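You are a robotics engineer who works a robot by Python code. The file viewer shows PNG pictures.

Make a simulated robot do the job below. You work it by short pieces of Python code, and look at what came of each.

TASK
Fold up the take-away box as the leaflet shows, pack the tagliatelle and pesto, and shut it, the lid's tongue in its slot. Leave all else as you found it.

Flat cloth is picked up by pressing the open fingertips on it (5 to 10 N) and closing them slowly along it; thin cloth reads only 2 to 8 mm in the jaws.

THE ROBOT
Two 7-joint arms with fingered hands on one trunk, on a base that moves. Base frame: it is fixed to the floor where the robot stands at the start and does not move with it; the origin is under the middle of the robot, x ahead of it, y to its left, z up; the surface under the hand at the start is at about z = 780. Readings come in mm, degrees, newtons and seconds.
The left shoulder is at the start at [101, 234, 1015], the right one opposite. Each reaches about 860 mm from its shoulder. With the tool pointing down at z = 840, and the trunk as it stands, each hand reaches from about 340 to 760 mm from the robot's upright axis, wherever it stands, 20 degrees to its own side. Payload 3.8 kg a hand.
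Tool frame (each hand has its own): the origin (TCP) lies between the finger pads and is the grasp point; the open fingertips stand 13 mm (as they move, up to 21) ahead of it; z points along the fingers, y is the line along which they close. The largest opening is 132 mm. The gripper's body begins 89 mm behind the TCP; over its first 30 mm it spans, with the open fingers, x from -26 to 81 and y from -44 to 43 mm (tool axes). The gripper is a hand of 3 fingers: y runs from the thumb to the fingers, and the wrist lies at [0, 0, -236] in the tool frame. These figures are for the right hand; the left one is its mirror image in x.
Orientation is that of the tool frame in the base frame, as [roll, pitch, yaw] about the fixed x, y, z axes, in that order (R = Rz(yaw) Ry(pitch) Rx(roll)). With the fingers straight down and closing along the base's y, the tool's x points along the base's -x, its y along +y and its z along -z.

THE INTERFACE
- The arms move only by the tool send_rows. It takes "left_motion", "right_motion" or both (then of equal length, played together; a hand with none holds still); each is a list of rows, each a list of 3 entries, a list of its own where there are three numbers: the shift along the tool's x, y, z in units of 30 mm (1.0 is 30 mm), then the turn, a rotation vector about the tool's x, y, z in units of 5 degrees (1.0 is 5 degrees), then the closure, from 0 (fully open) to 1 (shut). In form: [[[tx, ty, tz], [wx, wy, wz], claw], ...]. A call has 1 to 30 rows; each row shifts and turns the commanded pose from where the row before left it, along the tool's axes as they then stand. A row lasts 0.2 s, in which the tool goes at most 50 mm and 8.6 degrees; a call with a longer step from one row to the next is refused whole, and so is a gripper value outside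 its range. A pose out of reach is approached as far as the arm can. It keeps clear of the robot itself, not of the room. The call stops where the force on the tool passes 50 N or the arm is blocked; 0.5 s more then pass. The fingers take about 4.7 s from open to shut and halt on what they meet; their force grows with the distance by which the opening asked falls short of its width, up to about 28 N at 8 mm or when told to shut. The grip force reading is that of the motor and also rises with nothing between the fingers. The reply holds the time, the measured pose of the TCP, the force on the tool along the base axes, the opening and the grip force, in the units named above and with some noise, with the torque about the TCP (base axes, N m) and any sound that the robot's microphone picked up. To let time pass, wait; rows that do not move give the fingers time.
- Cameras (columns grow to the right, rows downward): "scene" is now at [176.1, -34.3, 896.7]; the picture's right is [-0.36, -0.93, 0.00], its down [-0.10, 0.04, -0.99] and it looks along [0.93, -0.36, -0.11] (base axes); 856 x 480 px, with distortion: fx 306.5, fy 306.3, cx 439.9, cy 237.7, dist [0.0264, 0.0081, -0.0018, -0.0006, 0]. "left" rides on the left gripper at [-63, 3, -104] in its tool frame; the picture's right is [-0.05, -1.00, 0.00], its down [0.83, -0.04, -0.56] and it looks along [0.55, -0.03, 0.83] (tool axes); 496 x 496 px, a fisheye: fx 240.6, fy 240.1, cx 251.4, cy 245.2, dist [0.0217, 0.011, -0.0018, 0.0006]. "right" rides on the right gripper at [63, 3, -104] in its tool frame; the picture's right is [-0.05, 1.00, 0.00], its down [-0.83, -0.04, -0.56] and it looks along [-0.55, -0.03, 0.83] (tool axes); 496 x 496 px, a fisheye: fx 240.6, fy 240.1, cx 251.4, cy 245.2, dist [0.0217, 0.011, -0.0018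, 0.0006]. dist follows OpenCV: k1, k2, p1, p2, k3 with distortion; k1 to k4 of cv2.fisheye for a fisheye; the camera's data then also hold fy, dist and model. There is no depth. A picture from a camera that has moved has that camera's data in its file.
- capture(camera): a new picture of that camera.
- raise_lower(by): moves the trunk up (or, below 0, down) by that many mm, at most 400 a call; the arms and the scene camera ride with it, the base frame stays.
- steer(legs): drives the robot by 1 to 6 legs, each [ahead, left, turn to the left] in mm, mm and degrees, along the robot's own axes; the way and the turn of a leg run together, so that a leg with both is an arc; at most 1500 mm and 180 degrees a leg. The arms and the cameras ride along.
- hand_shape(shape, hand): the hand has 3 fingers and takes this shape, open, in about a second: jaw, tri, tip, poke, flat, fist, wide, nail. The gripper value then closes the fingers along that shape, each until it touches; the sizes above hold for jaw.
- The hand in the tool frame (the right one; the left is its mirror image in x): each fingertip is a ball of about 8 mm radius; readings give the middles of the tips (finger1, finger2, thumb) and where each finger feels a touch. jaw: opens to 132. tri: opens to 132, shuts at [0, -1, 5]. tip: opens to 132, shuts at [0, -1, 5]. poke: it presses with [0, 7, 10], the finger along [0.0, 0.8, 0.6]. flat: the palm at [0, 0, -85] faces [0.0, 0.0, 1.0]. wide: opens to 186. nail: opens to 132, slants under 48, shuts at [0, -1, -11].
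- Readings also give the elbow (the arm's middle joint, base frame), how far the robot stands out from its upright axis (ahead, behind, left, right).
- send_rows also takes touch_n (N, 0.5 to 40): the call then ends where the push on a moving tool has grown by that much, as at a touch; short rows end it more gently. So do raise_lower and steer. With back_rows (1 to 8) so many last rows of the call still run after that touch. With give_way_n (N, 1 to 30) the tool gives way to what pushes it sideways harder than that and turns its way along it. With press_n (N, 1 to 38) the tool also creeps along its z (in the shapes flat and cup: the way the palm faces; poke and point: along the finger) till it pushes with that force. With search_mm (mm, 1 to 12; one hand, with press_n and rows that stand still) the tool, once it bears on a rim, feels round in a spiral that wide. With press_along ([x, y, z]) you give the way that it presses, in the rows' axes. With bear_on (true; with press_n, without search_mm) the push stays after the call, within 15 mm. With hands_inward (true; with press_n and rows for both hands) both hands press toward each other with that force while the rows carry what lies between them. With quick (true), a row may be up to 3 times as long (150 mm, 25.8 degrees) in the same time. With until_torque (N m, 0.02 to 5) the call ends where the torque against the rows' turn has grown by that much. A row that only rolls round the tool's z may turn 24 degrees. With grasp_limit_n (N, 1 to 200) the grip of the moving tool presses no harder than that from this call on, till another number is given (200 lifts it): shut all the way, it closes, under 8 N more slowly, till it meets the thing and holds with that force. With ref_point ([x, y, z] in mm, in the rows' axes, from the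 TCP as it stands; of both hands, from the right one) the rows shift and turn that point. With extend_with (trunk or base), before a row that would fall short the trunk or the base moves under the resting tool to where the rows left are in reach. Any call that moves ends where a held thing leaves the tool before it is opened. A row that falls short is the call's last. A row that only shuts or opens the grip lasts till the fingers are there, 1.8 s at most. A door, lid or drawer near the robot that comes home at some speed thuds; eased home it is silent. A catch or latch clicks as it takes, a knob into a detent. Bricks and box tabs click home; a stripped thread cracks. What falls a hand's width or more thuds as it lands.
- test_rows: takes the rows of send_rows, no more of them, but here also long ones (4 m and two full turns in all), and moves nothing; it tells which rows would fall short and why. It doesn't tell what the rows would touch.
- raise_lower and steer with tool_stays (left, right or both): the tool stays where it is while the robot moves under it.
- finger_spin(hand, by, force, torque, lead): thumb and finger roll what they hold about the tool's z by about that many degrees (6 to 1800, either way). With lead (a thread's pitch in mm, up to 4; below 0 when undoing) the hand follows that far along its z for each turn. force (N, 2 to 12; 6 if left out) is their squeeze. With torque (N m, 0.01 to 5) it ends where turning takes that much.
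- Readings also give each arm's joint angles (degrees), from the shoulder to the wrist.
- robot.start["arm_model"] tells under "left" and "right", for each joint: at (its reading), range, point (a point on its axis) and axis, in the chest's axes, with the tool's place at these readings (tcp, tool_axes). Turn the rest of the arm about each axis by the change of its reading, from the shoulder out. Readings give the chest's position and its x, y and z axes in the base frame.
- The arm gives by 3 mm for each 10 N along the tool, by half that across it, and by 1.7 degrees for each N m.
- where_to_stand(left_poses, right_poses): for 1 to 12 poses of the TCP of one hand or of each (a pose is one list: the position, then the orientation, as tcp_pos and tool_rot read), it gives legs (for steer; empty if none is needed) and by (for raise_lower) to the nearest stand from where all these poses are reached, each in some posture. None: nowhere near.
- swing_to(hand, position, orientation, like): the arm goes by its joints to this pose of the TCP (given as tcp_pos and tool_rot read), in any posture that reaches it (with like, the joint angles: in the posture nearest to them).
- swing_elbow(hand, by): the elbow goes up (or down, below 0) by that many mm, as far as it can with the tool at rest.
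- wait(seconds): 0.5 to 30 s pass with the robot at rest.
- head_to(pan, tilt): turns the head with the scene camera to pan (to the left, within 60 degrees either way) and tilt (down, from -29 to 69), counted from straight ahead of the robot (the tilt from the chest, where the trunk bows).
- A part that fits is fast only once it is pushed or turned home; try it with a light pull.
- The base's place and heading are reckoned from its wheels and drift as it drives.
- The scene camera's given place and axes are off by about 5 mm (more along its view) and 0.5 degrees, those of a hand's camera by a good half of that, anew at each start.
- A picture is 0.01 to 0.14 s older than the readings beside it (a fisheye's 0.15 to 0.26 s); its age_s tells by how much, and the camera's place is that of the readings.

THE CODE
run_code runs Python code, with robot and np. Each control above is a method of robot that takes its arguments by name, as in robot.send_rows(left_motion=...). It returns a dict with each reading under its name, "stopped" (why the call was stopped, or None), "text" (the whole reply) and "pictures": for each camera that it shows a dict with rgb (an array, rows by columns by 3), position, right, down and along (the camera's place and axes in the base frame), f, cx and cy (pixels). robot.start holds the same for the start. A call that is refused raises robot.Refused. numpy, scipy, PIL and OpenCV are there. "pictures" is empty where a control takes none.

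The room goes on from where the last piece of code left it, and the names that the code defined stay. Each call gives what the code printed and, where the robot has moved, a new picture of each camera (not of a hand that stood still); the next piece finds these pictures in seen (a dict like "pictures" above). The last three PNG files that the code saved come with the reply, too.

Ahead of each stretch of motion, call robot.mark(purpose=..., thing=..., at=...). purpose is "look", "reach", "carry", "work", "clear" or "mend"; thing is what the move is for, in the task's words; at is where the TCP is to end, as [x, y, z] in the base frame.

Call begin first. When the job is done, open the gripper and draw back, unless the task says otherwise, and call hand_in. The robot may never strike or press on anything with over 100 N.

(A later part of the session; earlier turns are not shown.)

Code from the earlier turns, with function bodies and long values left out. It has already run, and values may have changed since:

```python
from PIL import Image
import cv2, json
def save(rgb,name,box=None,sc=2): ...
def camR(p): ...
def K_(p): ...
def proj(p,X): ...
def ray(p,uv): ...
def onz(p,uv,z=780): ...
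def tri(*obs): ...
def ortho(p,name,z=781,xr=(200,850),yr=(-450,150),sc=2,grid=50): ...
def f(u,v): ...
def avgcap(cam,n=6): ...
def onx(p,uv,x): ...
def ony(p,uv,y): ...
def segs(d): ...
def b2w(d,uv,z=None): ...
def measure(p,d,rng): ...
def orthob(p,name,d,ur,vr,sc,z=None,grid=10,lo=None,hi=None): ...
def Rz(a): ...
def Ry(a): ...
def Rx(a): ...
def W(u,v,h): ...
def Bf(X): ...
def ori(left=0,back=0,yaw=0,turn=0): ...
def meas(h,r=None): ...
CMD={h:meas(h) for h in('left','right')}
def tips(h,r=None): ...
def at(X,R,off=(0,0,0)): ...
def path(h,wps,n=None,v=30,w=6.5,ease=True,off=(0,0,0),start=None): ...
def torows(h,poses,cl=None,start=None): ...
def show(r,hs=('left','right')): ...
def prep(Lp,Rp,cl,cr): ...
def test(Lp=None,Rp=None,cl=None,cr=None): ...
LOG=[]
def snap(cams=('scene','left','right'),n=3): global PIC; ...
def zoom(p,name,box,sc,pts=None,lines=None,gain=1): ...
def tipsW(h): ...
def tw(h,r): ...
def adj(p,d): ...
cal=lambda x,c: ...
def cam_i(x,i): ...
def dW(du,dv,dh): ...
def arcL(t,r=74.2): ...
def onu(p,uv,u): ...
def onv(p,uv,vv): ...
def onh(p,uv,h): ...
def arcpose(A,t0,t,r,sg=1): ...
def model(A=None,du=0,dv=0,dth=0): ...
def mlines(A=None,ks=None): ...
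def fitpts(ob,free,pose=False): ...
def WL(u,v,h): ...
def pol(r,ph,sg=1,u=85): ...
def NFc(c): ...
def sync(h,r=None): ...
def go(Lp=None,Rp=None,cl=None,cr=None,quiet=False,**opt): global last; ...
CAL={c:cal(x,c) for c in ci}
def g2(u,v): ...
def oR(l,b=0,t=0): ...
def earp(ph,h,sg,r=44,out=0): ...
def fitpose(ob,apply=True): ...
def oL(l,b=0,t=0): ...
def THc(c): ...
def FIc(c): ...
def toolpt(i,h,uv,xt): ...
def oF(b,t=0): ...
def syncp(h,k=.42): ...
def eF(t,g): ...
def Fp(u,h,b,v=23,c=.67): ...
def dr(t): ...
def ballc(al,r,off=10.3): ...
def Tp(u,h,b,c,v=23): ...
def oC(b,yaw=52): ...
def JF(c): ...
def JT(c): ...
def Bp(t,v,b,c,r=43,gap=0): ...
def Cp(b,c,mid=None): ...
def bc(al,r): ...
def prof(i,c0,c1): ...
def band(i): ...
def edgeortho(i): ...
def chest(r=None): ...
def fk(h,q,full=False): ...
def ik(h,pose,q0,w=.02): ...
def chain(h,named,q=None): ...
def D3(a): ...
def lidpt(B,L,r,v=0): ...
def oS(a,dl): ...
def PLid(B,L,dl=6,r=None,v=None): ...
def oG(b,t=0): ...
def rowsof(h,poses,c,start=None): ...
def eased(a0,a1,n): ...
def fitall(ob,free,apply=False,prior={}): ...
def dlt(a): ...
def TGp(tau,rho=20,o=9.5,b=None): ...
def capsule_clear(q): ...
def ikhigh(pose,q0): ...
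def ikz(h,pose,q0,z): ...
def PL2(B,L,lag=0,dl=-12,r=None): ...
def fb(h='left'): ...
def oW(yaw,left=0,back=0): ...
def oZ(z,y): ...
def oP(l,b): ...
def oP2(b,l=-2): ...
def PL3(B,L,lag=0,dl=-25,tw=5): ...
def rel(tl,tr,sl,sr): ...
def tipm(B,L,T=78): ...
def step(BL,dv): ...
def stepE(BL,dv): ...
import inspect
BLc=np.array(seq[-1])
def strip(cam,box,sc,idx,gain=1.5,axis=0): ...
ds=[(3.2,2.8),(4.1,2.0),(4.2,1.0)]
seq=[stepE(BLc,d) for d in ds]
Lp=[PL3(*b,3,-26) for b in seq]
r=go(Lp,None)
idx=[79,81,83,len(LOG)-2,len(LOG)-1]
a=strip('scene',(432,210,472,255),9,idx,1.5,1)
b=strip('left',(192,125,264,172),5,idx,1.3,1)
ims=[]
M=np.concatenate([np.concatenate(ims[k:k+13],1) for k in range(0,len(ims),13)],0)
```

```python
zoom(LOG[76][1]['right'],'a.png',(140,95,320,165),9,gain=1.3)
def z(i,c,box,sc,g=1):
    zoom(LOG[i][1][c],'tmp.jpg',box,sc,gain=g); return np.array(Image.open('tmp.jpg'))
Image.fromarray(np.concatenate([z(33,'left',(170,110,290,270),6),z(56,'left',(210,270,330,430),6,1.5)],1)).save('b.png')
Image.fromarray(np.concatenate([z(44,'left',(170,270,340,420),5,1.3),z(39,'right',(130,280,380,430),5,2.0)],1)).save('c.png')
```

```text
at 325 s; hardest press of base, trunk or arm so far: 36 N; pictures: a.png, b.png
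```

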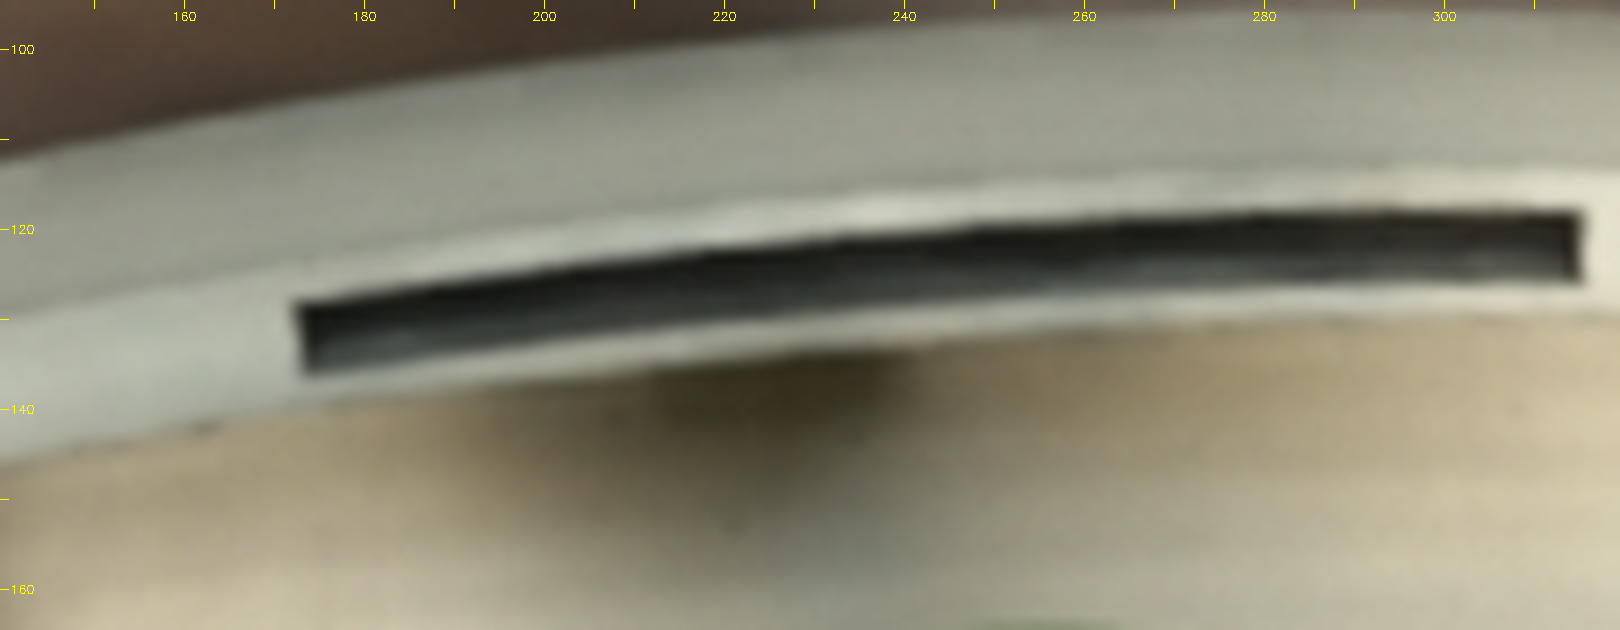

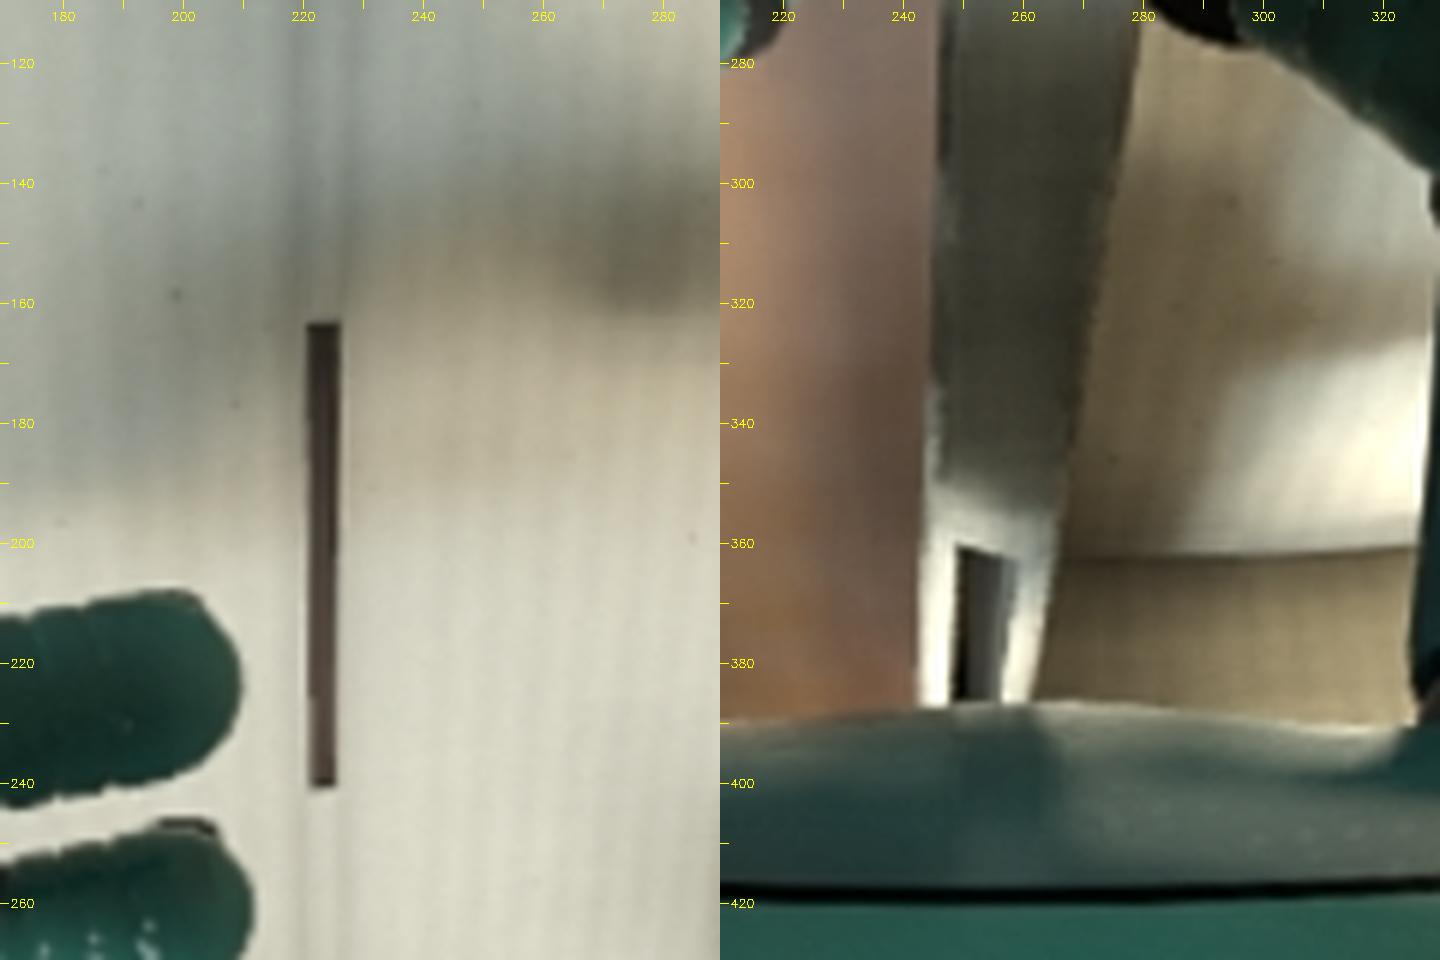

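View c.png

```text
The path c.png is not an absolute path, it should start with `/`. Maybe you meant /c.png?
```

```python
import os; print(os.getcwd())
Image.fromarray(np.concatenate([z(44,'left',(170,270,340,420),5,1.3),z(38,'left',(100,150,300,300),5,1.1)],1)).save('c2.png')
Image.fromarray(np.concatenate([z(i,'left',(235,345,275,395),10,2.0) for i in (54,56,58,59)],1)).save('c3.png')
zoom(LOG[76][1]['right'],'c4.png',(160,105,330,145),10,gain=3.0)
p=adj(LOG[76][1]['right'],CAL['right']); print(Bf(p['position']))
```

```text
/workdir/runs/start0
[-26.61   0.81 201.5 ]
at 325 s; hardest press of base, trunk or arm so far: 36 N; pictures: c2.png, c3.png, c4.png
```

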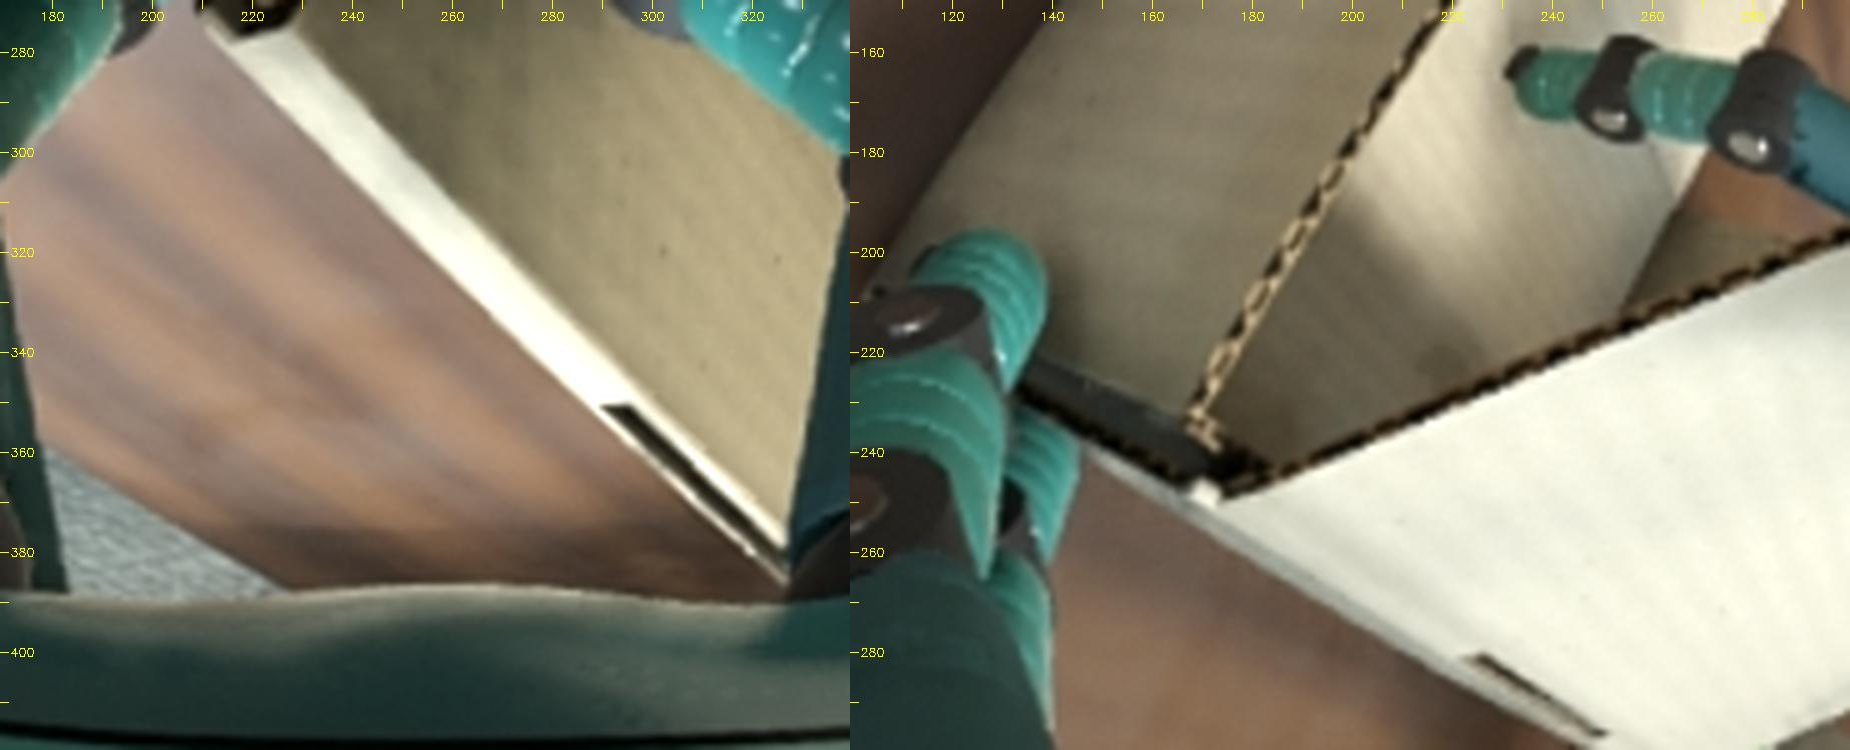

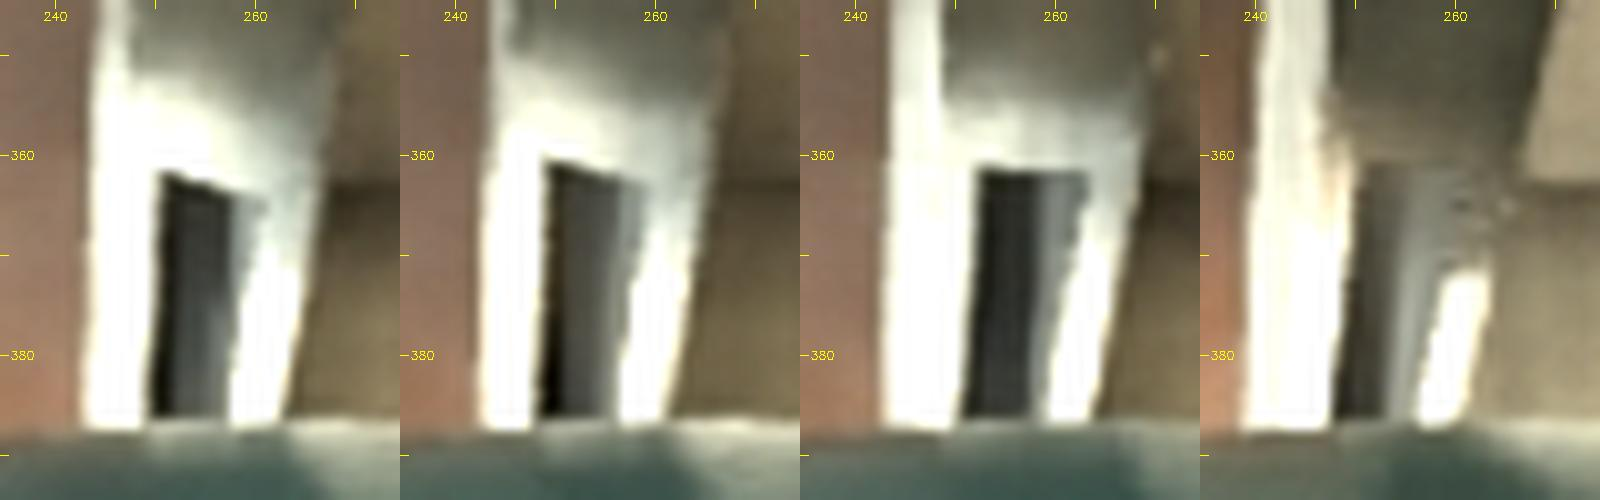

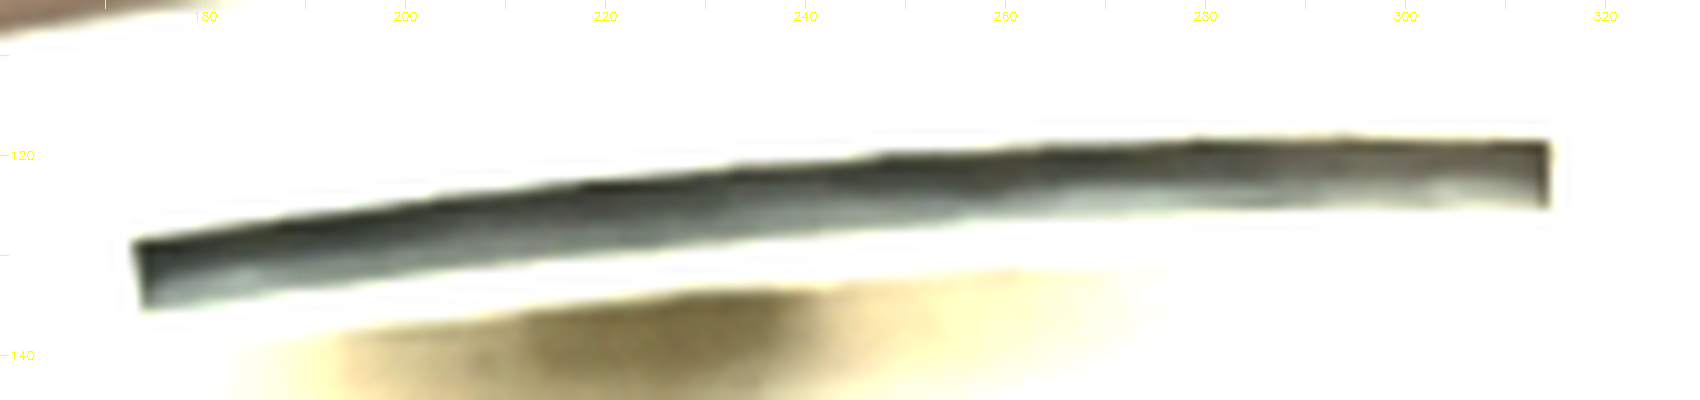

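```python
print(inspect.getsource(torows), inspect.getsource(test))
Rt=ori(back=17,turn=15)
T1=at(W(-9.5,-22,85.5),Rt,JT(.8))
p0,Rr=CMD['right']
mid=(W(*(Bf(p0)*.5+Bf(T1[0])*.5+np.array([-3,0,0]))),ori(back=17,turn=9))
Rp=path('right',[mid,T1],n=13)
for (p,R),c in zip(Rp,np.linspace(.2,.8,14)[1:]): print(Bf(p+R@JT(c)).round(0),Bf(p+R@(JF(c)+[-12,0,0])).round(0))
print(test(None,Rp))
```

```text
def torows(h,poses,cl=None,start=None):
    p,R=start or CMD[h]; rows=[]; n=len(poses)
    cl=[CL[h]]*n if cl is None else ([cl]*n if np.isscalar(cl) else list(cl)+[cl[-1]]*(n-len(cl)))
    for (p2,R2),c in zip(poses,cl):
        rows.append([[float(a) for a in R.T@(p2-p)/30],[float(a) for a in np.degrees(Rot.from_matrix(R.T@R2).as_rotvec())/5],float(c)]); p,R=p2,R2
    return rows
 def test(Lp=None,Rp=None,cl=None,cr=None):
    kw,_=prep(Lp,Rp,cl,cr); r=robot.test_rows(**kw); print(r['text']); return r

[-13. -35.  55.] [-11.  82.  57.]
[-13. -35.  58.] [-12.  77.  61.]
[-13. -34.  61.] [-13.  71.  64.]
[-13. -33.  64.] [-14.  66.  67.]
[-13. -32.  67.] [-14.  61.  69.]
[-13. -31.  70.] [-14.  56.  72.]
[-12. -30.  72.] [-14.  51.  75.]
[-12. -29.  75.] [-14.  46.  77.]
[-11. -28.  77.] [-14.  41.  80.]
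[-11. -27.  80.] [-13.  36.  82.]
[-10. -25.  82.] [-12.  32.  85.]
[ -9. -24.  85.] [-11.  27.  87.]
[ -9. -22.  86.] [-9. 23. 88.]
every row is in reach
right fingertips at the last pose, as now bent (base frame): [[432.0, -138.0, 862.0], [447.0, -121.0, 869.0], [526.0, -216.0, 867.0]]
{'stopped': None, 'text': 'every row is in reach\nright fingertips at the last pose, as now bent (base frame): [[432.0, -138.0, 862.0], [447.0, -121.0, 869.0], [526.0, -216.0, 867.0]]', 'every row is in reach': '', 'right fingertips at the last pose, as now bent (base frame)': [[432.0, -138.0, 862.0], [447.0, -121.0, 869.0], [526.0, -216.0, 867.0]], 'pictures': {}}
at 325 s; hardest press of base, trunk or arm so far: 36 N; pictures: scene
```

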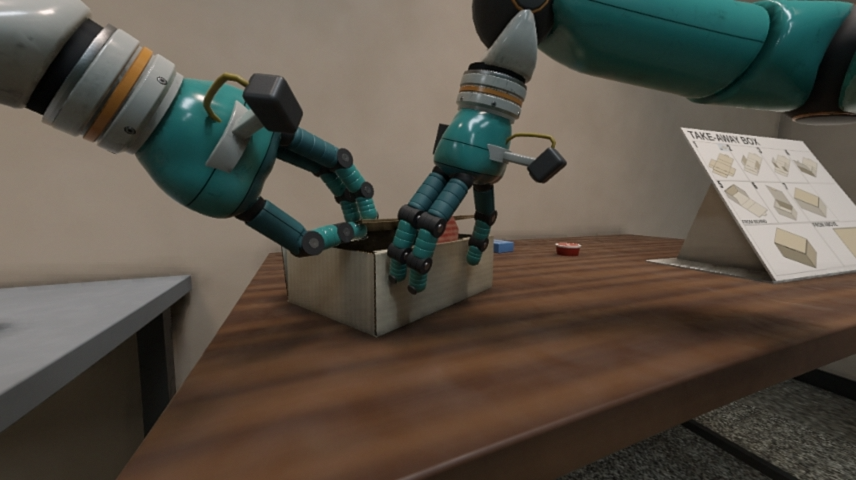

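```python
tt=eased(0,1,13)
ds=np.c_[np.interp(tt,[0,.2,.4,.65,1],[4.2,2,0,-3,-7.3]),np.interp(tt,[0,.2,.4,.65,1],[1,.2,-.2,-.2,0])]
seq=[stepE(BLc,d) for d in ds]
Lp=[PL3(*b,3,-26) for b in seq]
robot.mark(purpose='reach',thing="the lid's tongue, to tuck it into its slot",at=T1[0].round(0).tolist())
r=go(Lp,Rp,cr=list(np.linspace(.2,.8,13)[1:]))
print(fb('left'),fb('right'),r['left_fingertips'])
snap(n=6)
zoom(PIC['right'],'r.png',(130,180,370,340),5,gain=1.5)
zoom(PIC['left'],'l.png',(170,100,340,250),6,gain=1.2)
zoom(PIC['scene'],'s.png',(330,185,510,290),8,gain=1.4)
```

```text
t 327.7 stopped: None
  > left_touch: [[-11.1, 2.8, 9.8], [13.1, 2.6, 10.2], [-0.3, -5.0, -0.2]]
  > left joints allow a turn about the tool's z of: [90.0, -300.0]
  > right joints allow a turn about the tool's z of: [240.0, -100.0]
  > hardest press of base, trunk or arm so far: 36 N
  left tcp [ 22.7  97.9 105.8] err [ 2.8 -1.4  6. ] [-0.9  0.5  0.3] F [0.7, 1.8, 2.8] M [-0.24, -0.21, 0.16] open 0.0 gf 19.9
     tips [[13.0, 89.6, 112.2], [35.3, 92.4, 108.2], [20.8, 98.2, 96.6]] q [97.6, 60.0, -61.6, 136.7, -142.7, 48.6, -114.4]
  right tcp [-15.6  -0.9  91.7] err [ 0.7 -0.   2.4] [-0.   0.3 -0.5] F [0.0, 1.0, -1.0] M [0.01, 0.03, -0.04] open 23.4 gf 0.1
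     tips [[-30.0, 10.5, 85.2], [-7.4, 17.0, 92.6], [-11.7, -13.9, 91.0]] q [101.9, 80.2, -49.1, 123.5, 95.0, -85.4, -65.8]
(array([1.5, 1.2, 2.8]), array([-0.31, -0.06,  0.16])) (array([ 0.5,  0.9, -1. ]), array([ 0.02,  0.02, -0.04])) [[-11.3, 7.4, 4.7], [11.5, 6.9, 3.9], [-0.2, -8.6, 3.8]]
at 328 s; hardest press of base, trunk or arm so far: 36 N; pictures: scene, right, left, r.png, l.png, s.png
```

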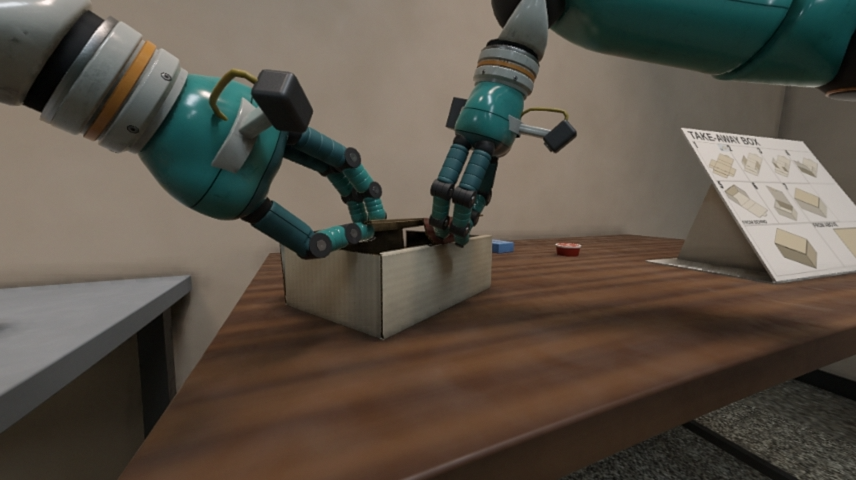

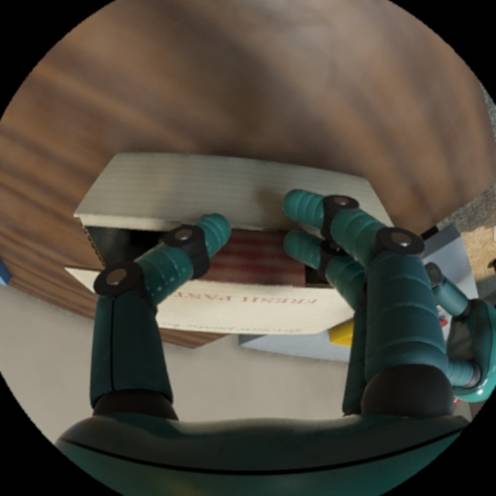

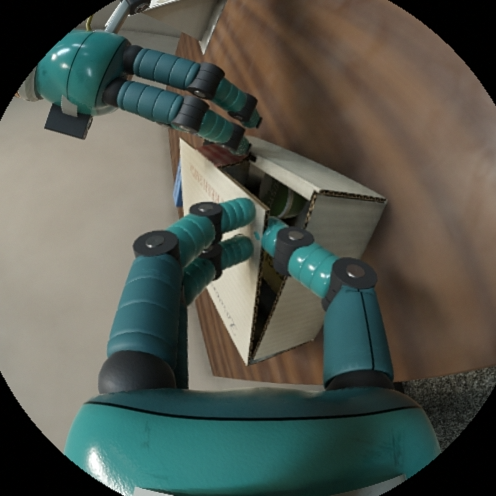

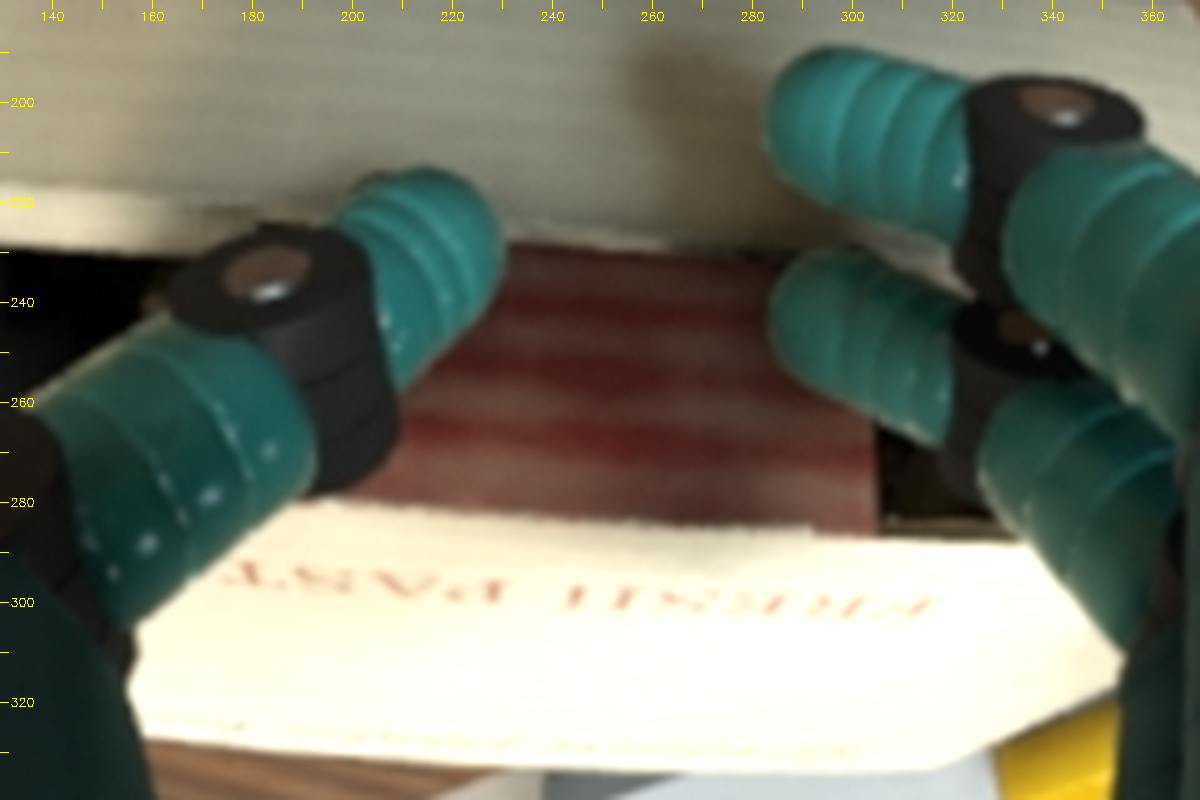

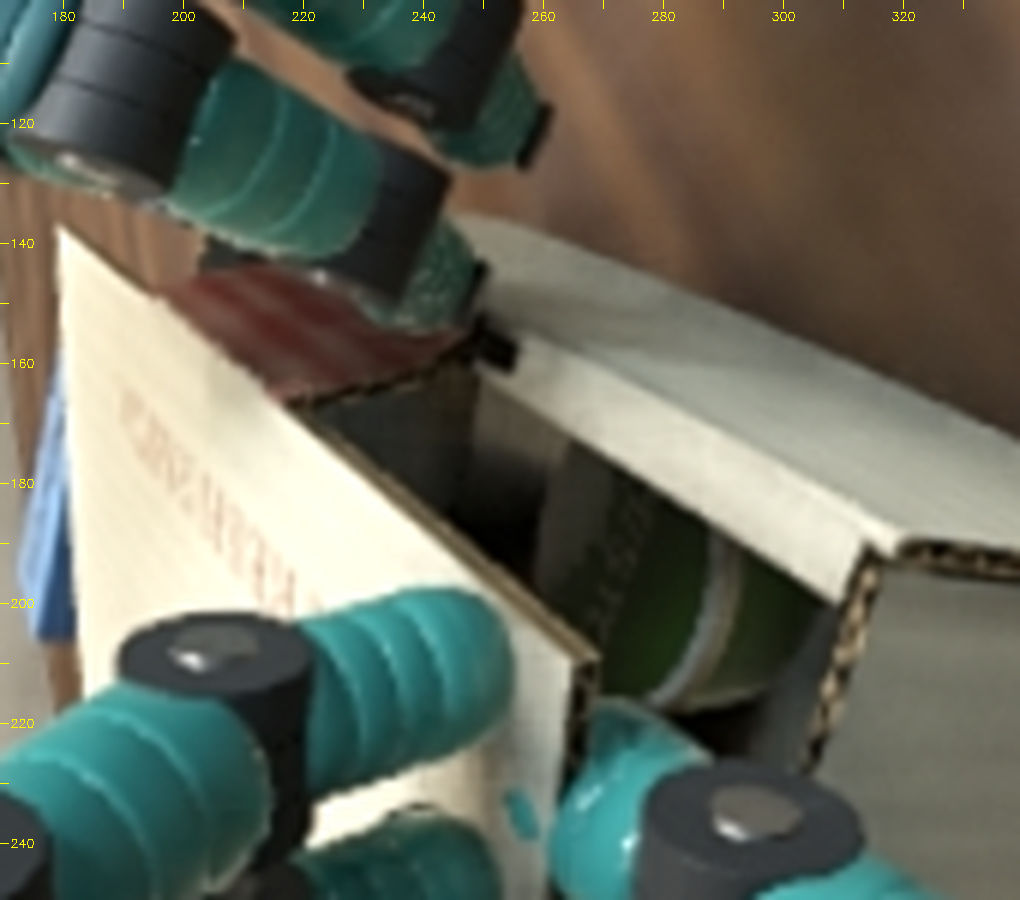

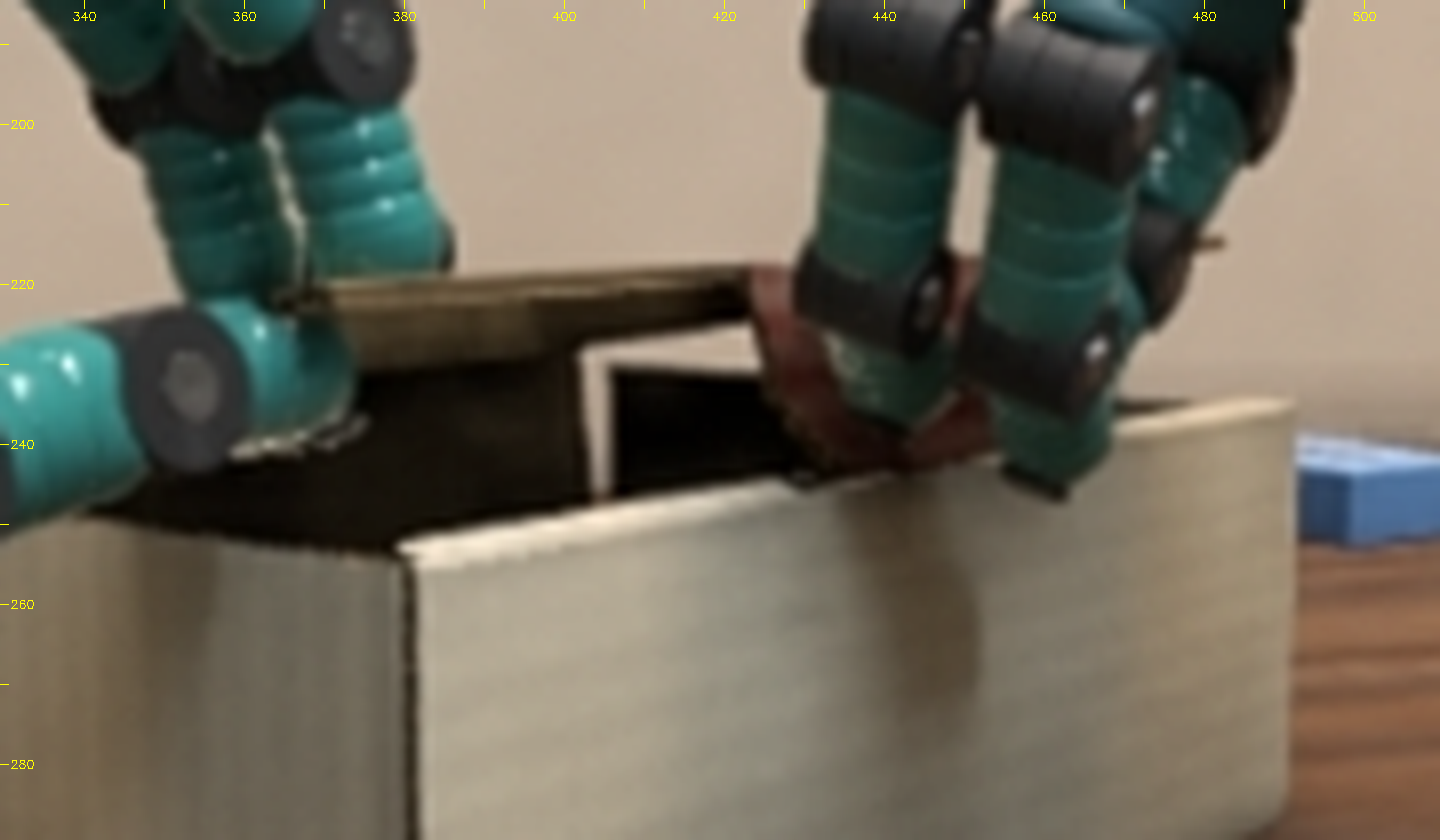

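```python
p0,Rr=CMD['right']
Rp=[(p0+dW(*d),Rr) for d in [(.6,2,-2),(1.8,3.5,-3.3),(3.2,4,-3.5),(4.6,4,-3.5),(5.6,4,-3.5),(6,4,-3.5)]]
ds=[(-7.3,0),(-7.3,0),(-7.4,-.3),(-7.7,-1),(-8.1,-2),(-8.4,-3)]
seq=[stepE(BLc,d) for d in ds]
Lp=[PL3(*b,3,-26) for b in seq]
robot.mark(purpose='work',thing="the lid's tongue into its slot",at=Rp[-1][0].round(0).tolist())
r=go(Lp,Rp)
print(fb('left'),fb('right'),r['left_fingertips'])
snap(n=6)
zoom(PIC['right'],'r.png',(130,180,370,340),5,gain=1.5)
zoom(PIC['left'],'l.png',(170,100,340,250),6,gain=1.2)
zoom(PIC['scene'],'s.png',(330,185,510,290),8,gain=1.4)
```

```text
t 329.3 stopped: None
  > left_touch: [[-11.4, 3.2, 9.6], [11.2, 3.5, 10.0], [-0.1, -4.9, -0.1]]
  > right_touch: [-, [-17.6, 19.9, 9.2], [-4.1, -23.9, 14.6]]
  > left joints allow a turn about the tool's z of: [90.0, -290.0]
  > right joints allow a turn about the tool's z of: [230.0, -100.0]
  > hardest press of base, trunk or arm so far: 36 N
  left tcp [ 20.9  98.8 105. ] err [ 2.1 -0.5  7.9] [-0.9  0.5  0.4] F [0.7, 1.3, 2.4] M [-0.23, -0.19, 0.16] open 0.0 gf 19.8
     tips [[11.1, 90.4, 111.3], [33.4, 93.3, 107.6], [19.2, 99.0, 95.8]] q [97.1, 59.6, -61.8, 137.2, -144.2, 49.6, -114.3]
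  right tcp [-13.1   1.5  89.6] err [-2.7 -1.7  3.8] [-0.3  0.1 -0.4] F [-4.5, -4.5, 4.2] M [-0.11, -0.07, -0.12] open 26.7 gf 0.1
     tips [[-28.0, 19.0, 81.5], [-5.9, 25.6, 87.4], [-7.4, -18.1, 87.0]] q [102.3, 78.9, -49.6, 123.4, 94.0, -85.9, -65.0]
(array([1.3, 0.8, 2.4]), array([-0.29, -0.05,  0.16])) (array([-6.2, -1.6,  4.2]), array([-0.13, -0.  , -0.12])) [[-11.3, 7.4, 4.7], [11.5, 6.9, 3.9], [-0.2, -8.6, 3.8]]
at 329 s; hardest press of base, trunk or arm so far: 36 N; pictures: scene, right, r.png, l.png, s.png
```

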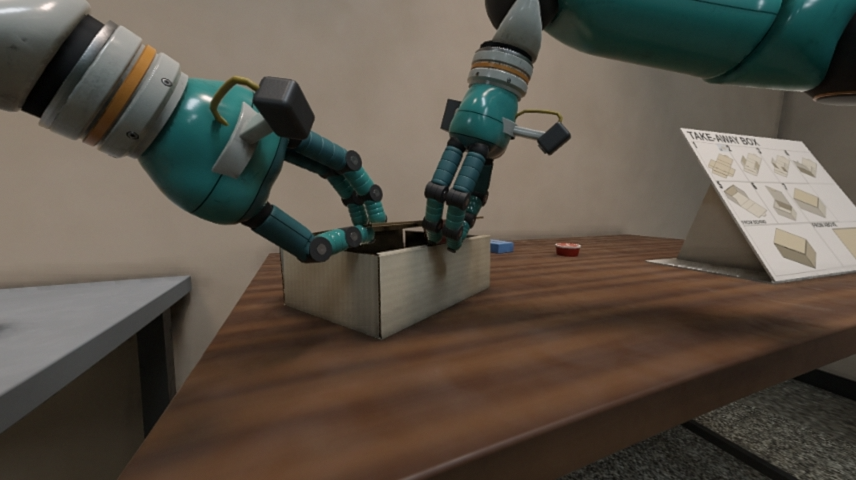

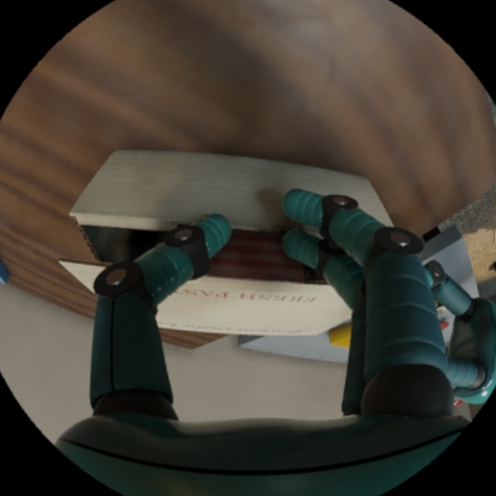

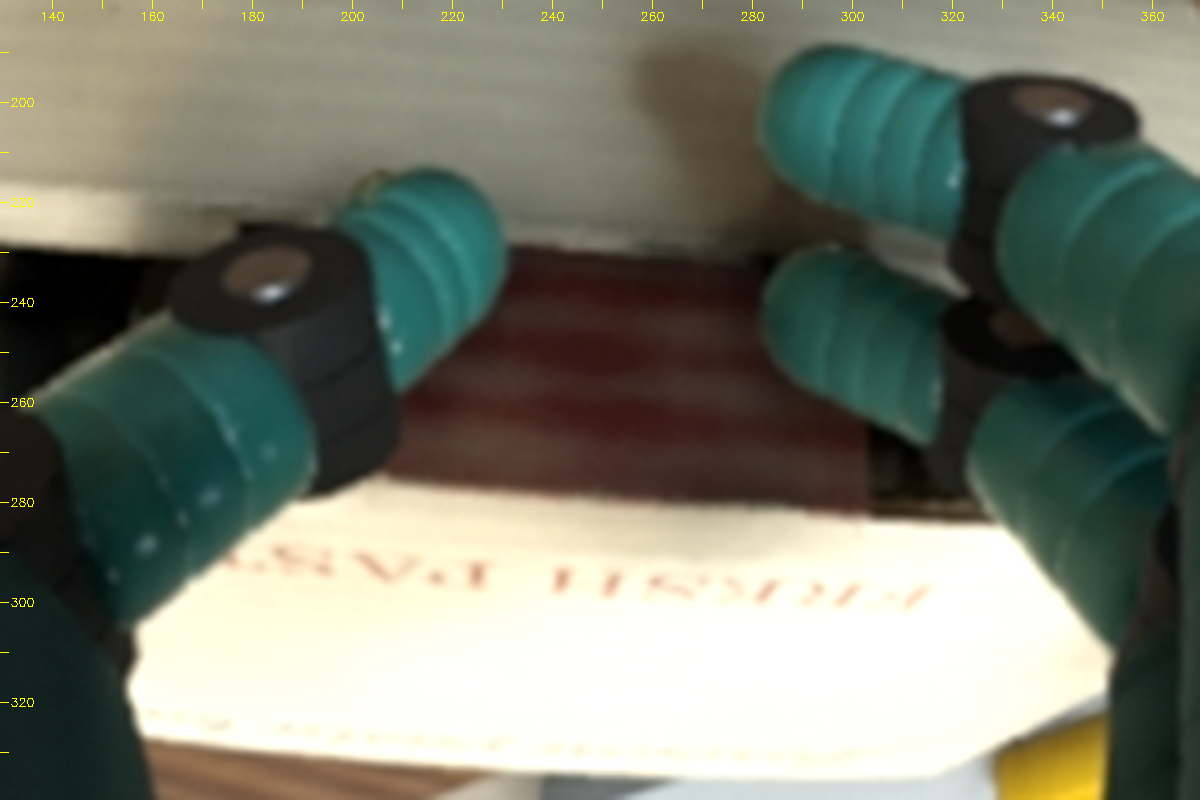

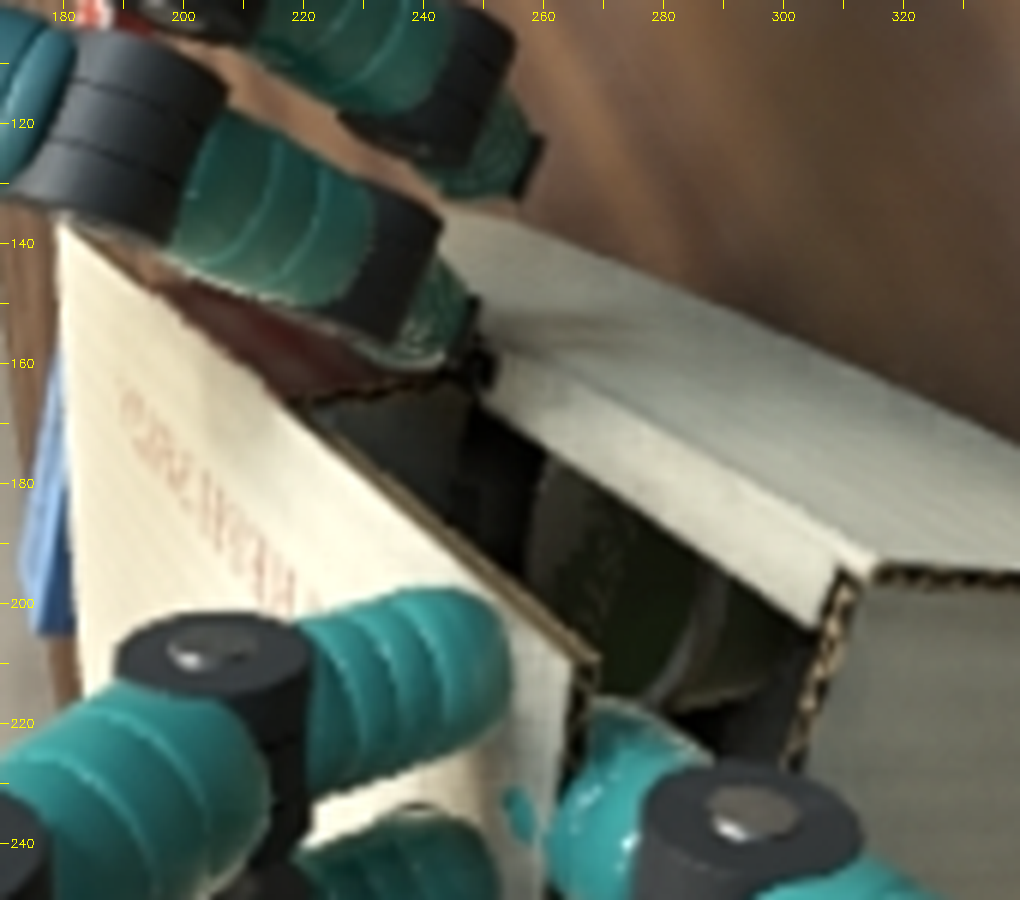

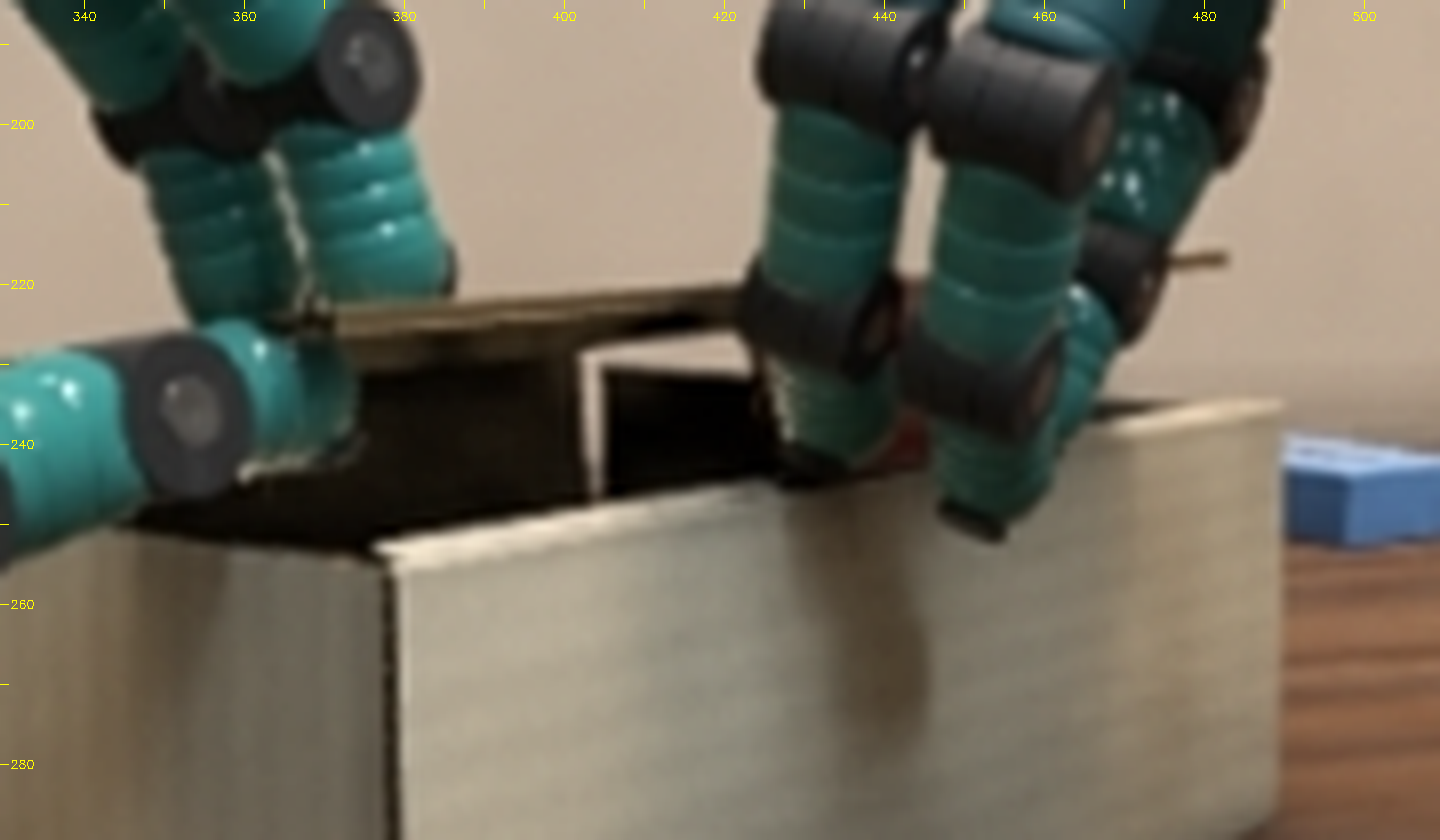

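```python
ds=[(-8.7,-4),(-9.2,-6),(-9.6,-8),(-9.9,-9.8),(-10,-11)]
seq=[stepE(BLc,d) for d in ds]
Lp=[PL3(*b,3,-26) for b in seq]
robot.mark(purpose='work',thing="the lid's tongue into its slot",at=Lp[-1][0].round(0).tolist())
r=go(Lp,None,touch_n=8)
print(fb('left'),fb('right'),r['left_fingertips'])
snap(n=6)
zoom(PIC['right'],'r.png',(130,180,370,340),5,gain=1.5)
zoom(PIC['left'],'l.png',(150,100,400,400),4,gain=1.2)
zoom(PIC['scene'],'s.png',(270,165,510,290),7,gain=1.4)
```

```text
t 330.5 stopped: None
  > left_touch: [[-13.8, 5.1, 11.0], [10.7, 4.1, 10.1], [0.7, -3.6, -0.4]]
  > right_touch: [-, [-16.8, 22.1, 14.1], [-2.6, -25.1, 13.6]]
  > left joints allow a turn about the tool's z of: [80.0, -280.0]
  > hardest press of base, trunk or arm so far: 36 N
  left tcp [ 18.1  98.8 100.3] err [ 0.9 -0.5 10.2] [-1.3  0.5  0.1] F [0.9, 4.5, 10.7] M [-0.44, -0.09, 0.1] open 0.0 gf 20.3
     tips [[6.7, 88.7, 106.8], [30.5, 93.2, 103.5], [17.4, 99.3, 91.3]] q [96.8, 58.8, -62.5, 137.7, -146.9, 50.9, -115.1]
  right tcp [-14.5   3.3  90.6] err [-4.1  0.2  4.8] [-0.5 -0.1 -0.5] F [-5.3, -3.8, 4.5] M [-0.24, -0.12, -0.07] open 26.0 gf 0.2
     tips [[-29.4, 20.9, 82.4], [-8.0, 28.8, 87.8], [-8.0, -17.6, 87.0]] q [102.4, 78.8, -49.6, 123.5, 93.9, -86.0, -64.9]
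(array([ 3.1,  3.4, 10.7]), array([-0.42,  0.15,  0.1 ])) (array([-6.5, -0.6,  4.5]), array([-0.27,  0.02, -0.07])) [[-12.8, 8.6, 6.0], [11.5, 6.9, 3.9], [0.4, -8.4, 3.4]]
at 331 s; hardest press of base, trunk or arm so far: 36 N; pictures: scene, left, r.png, l.png, s.png
```

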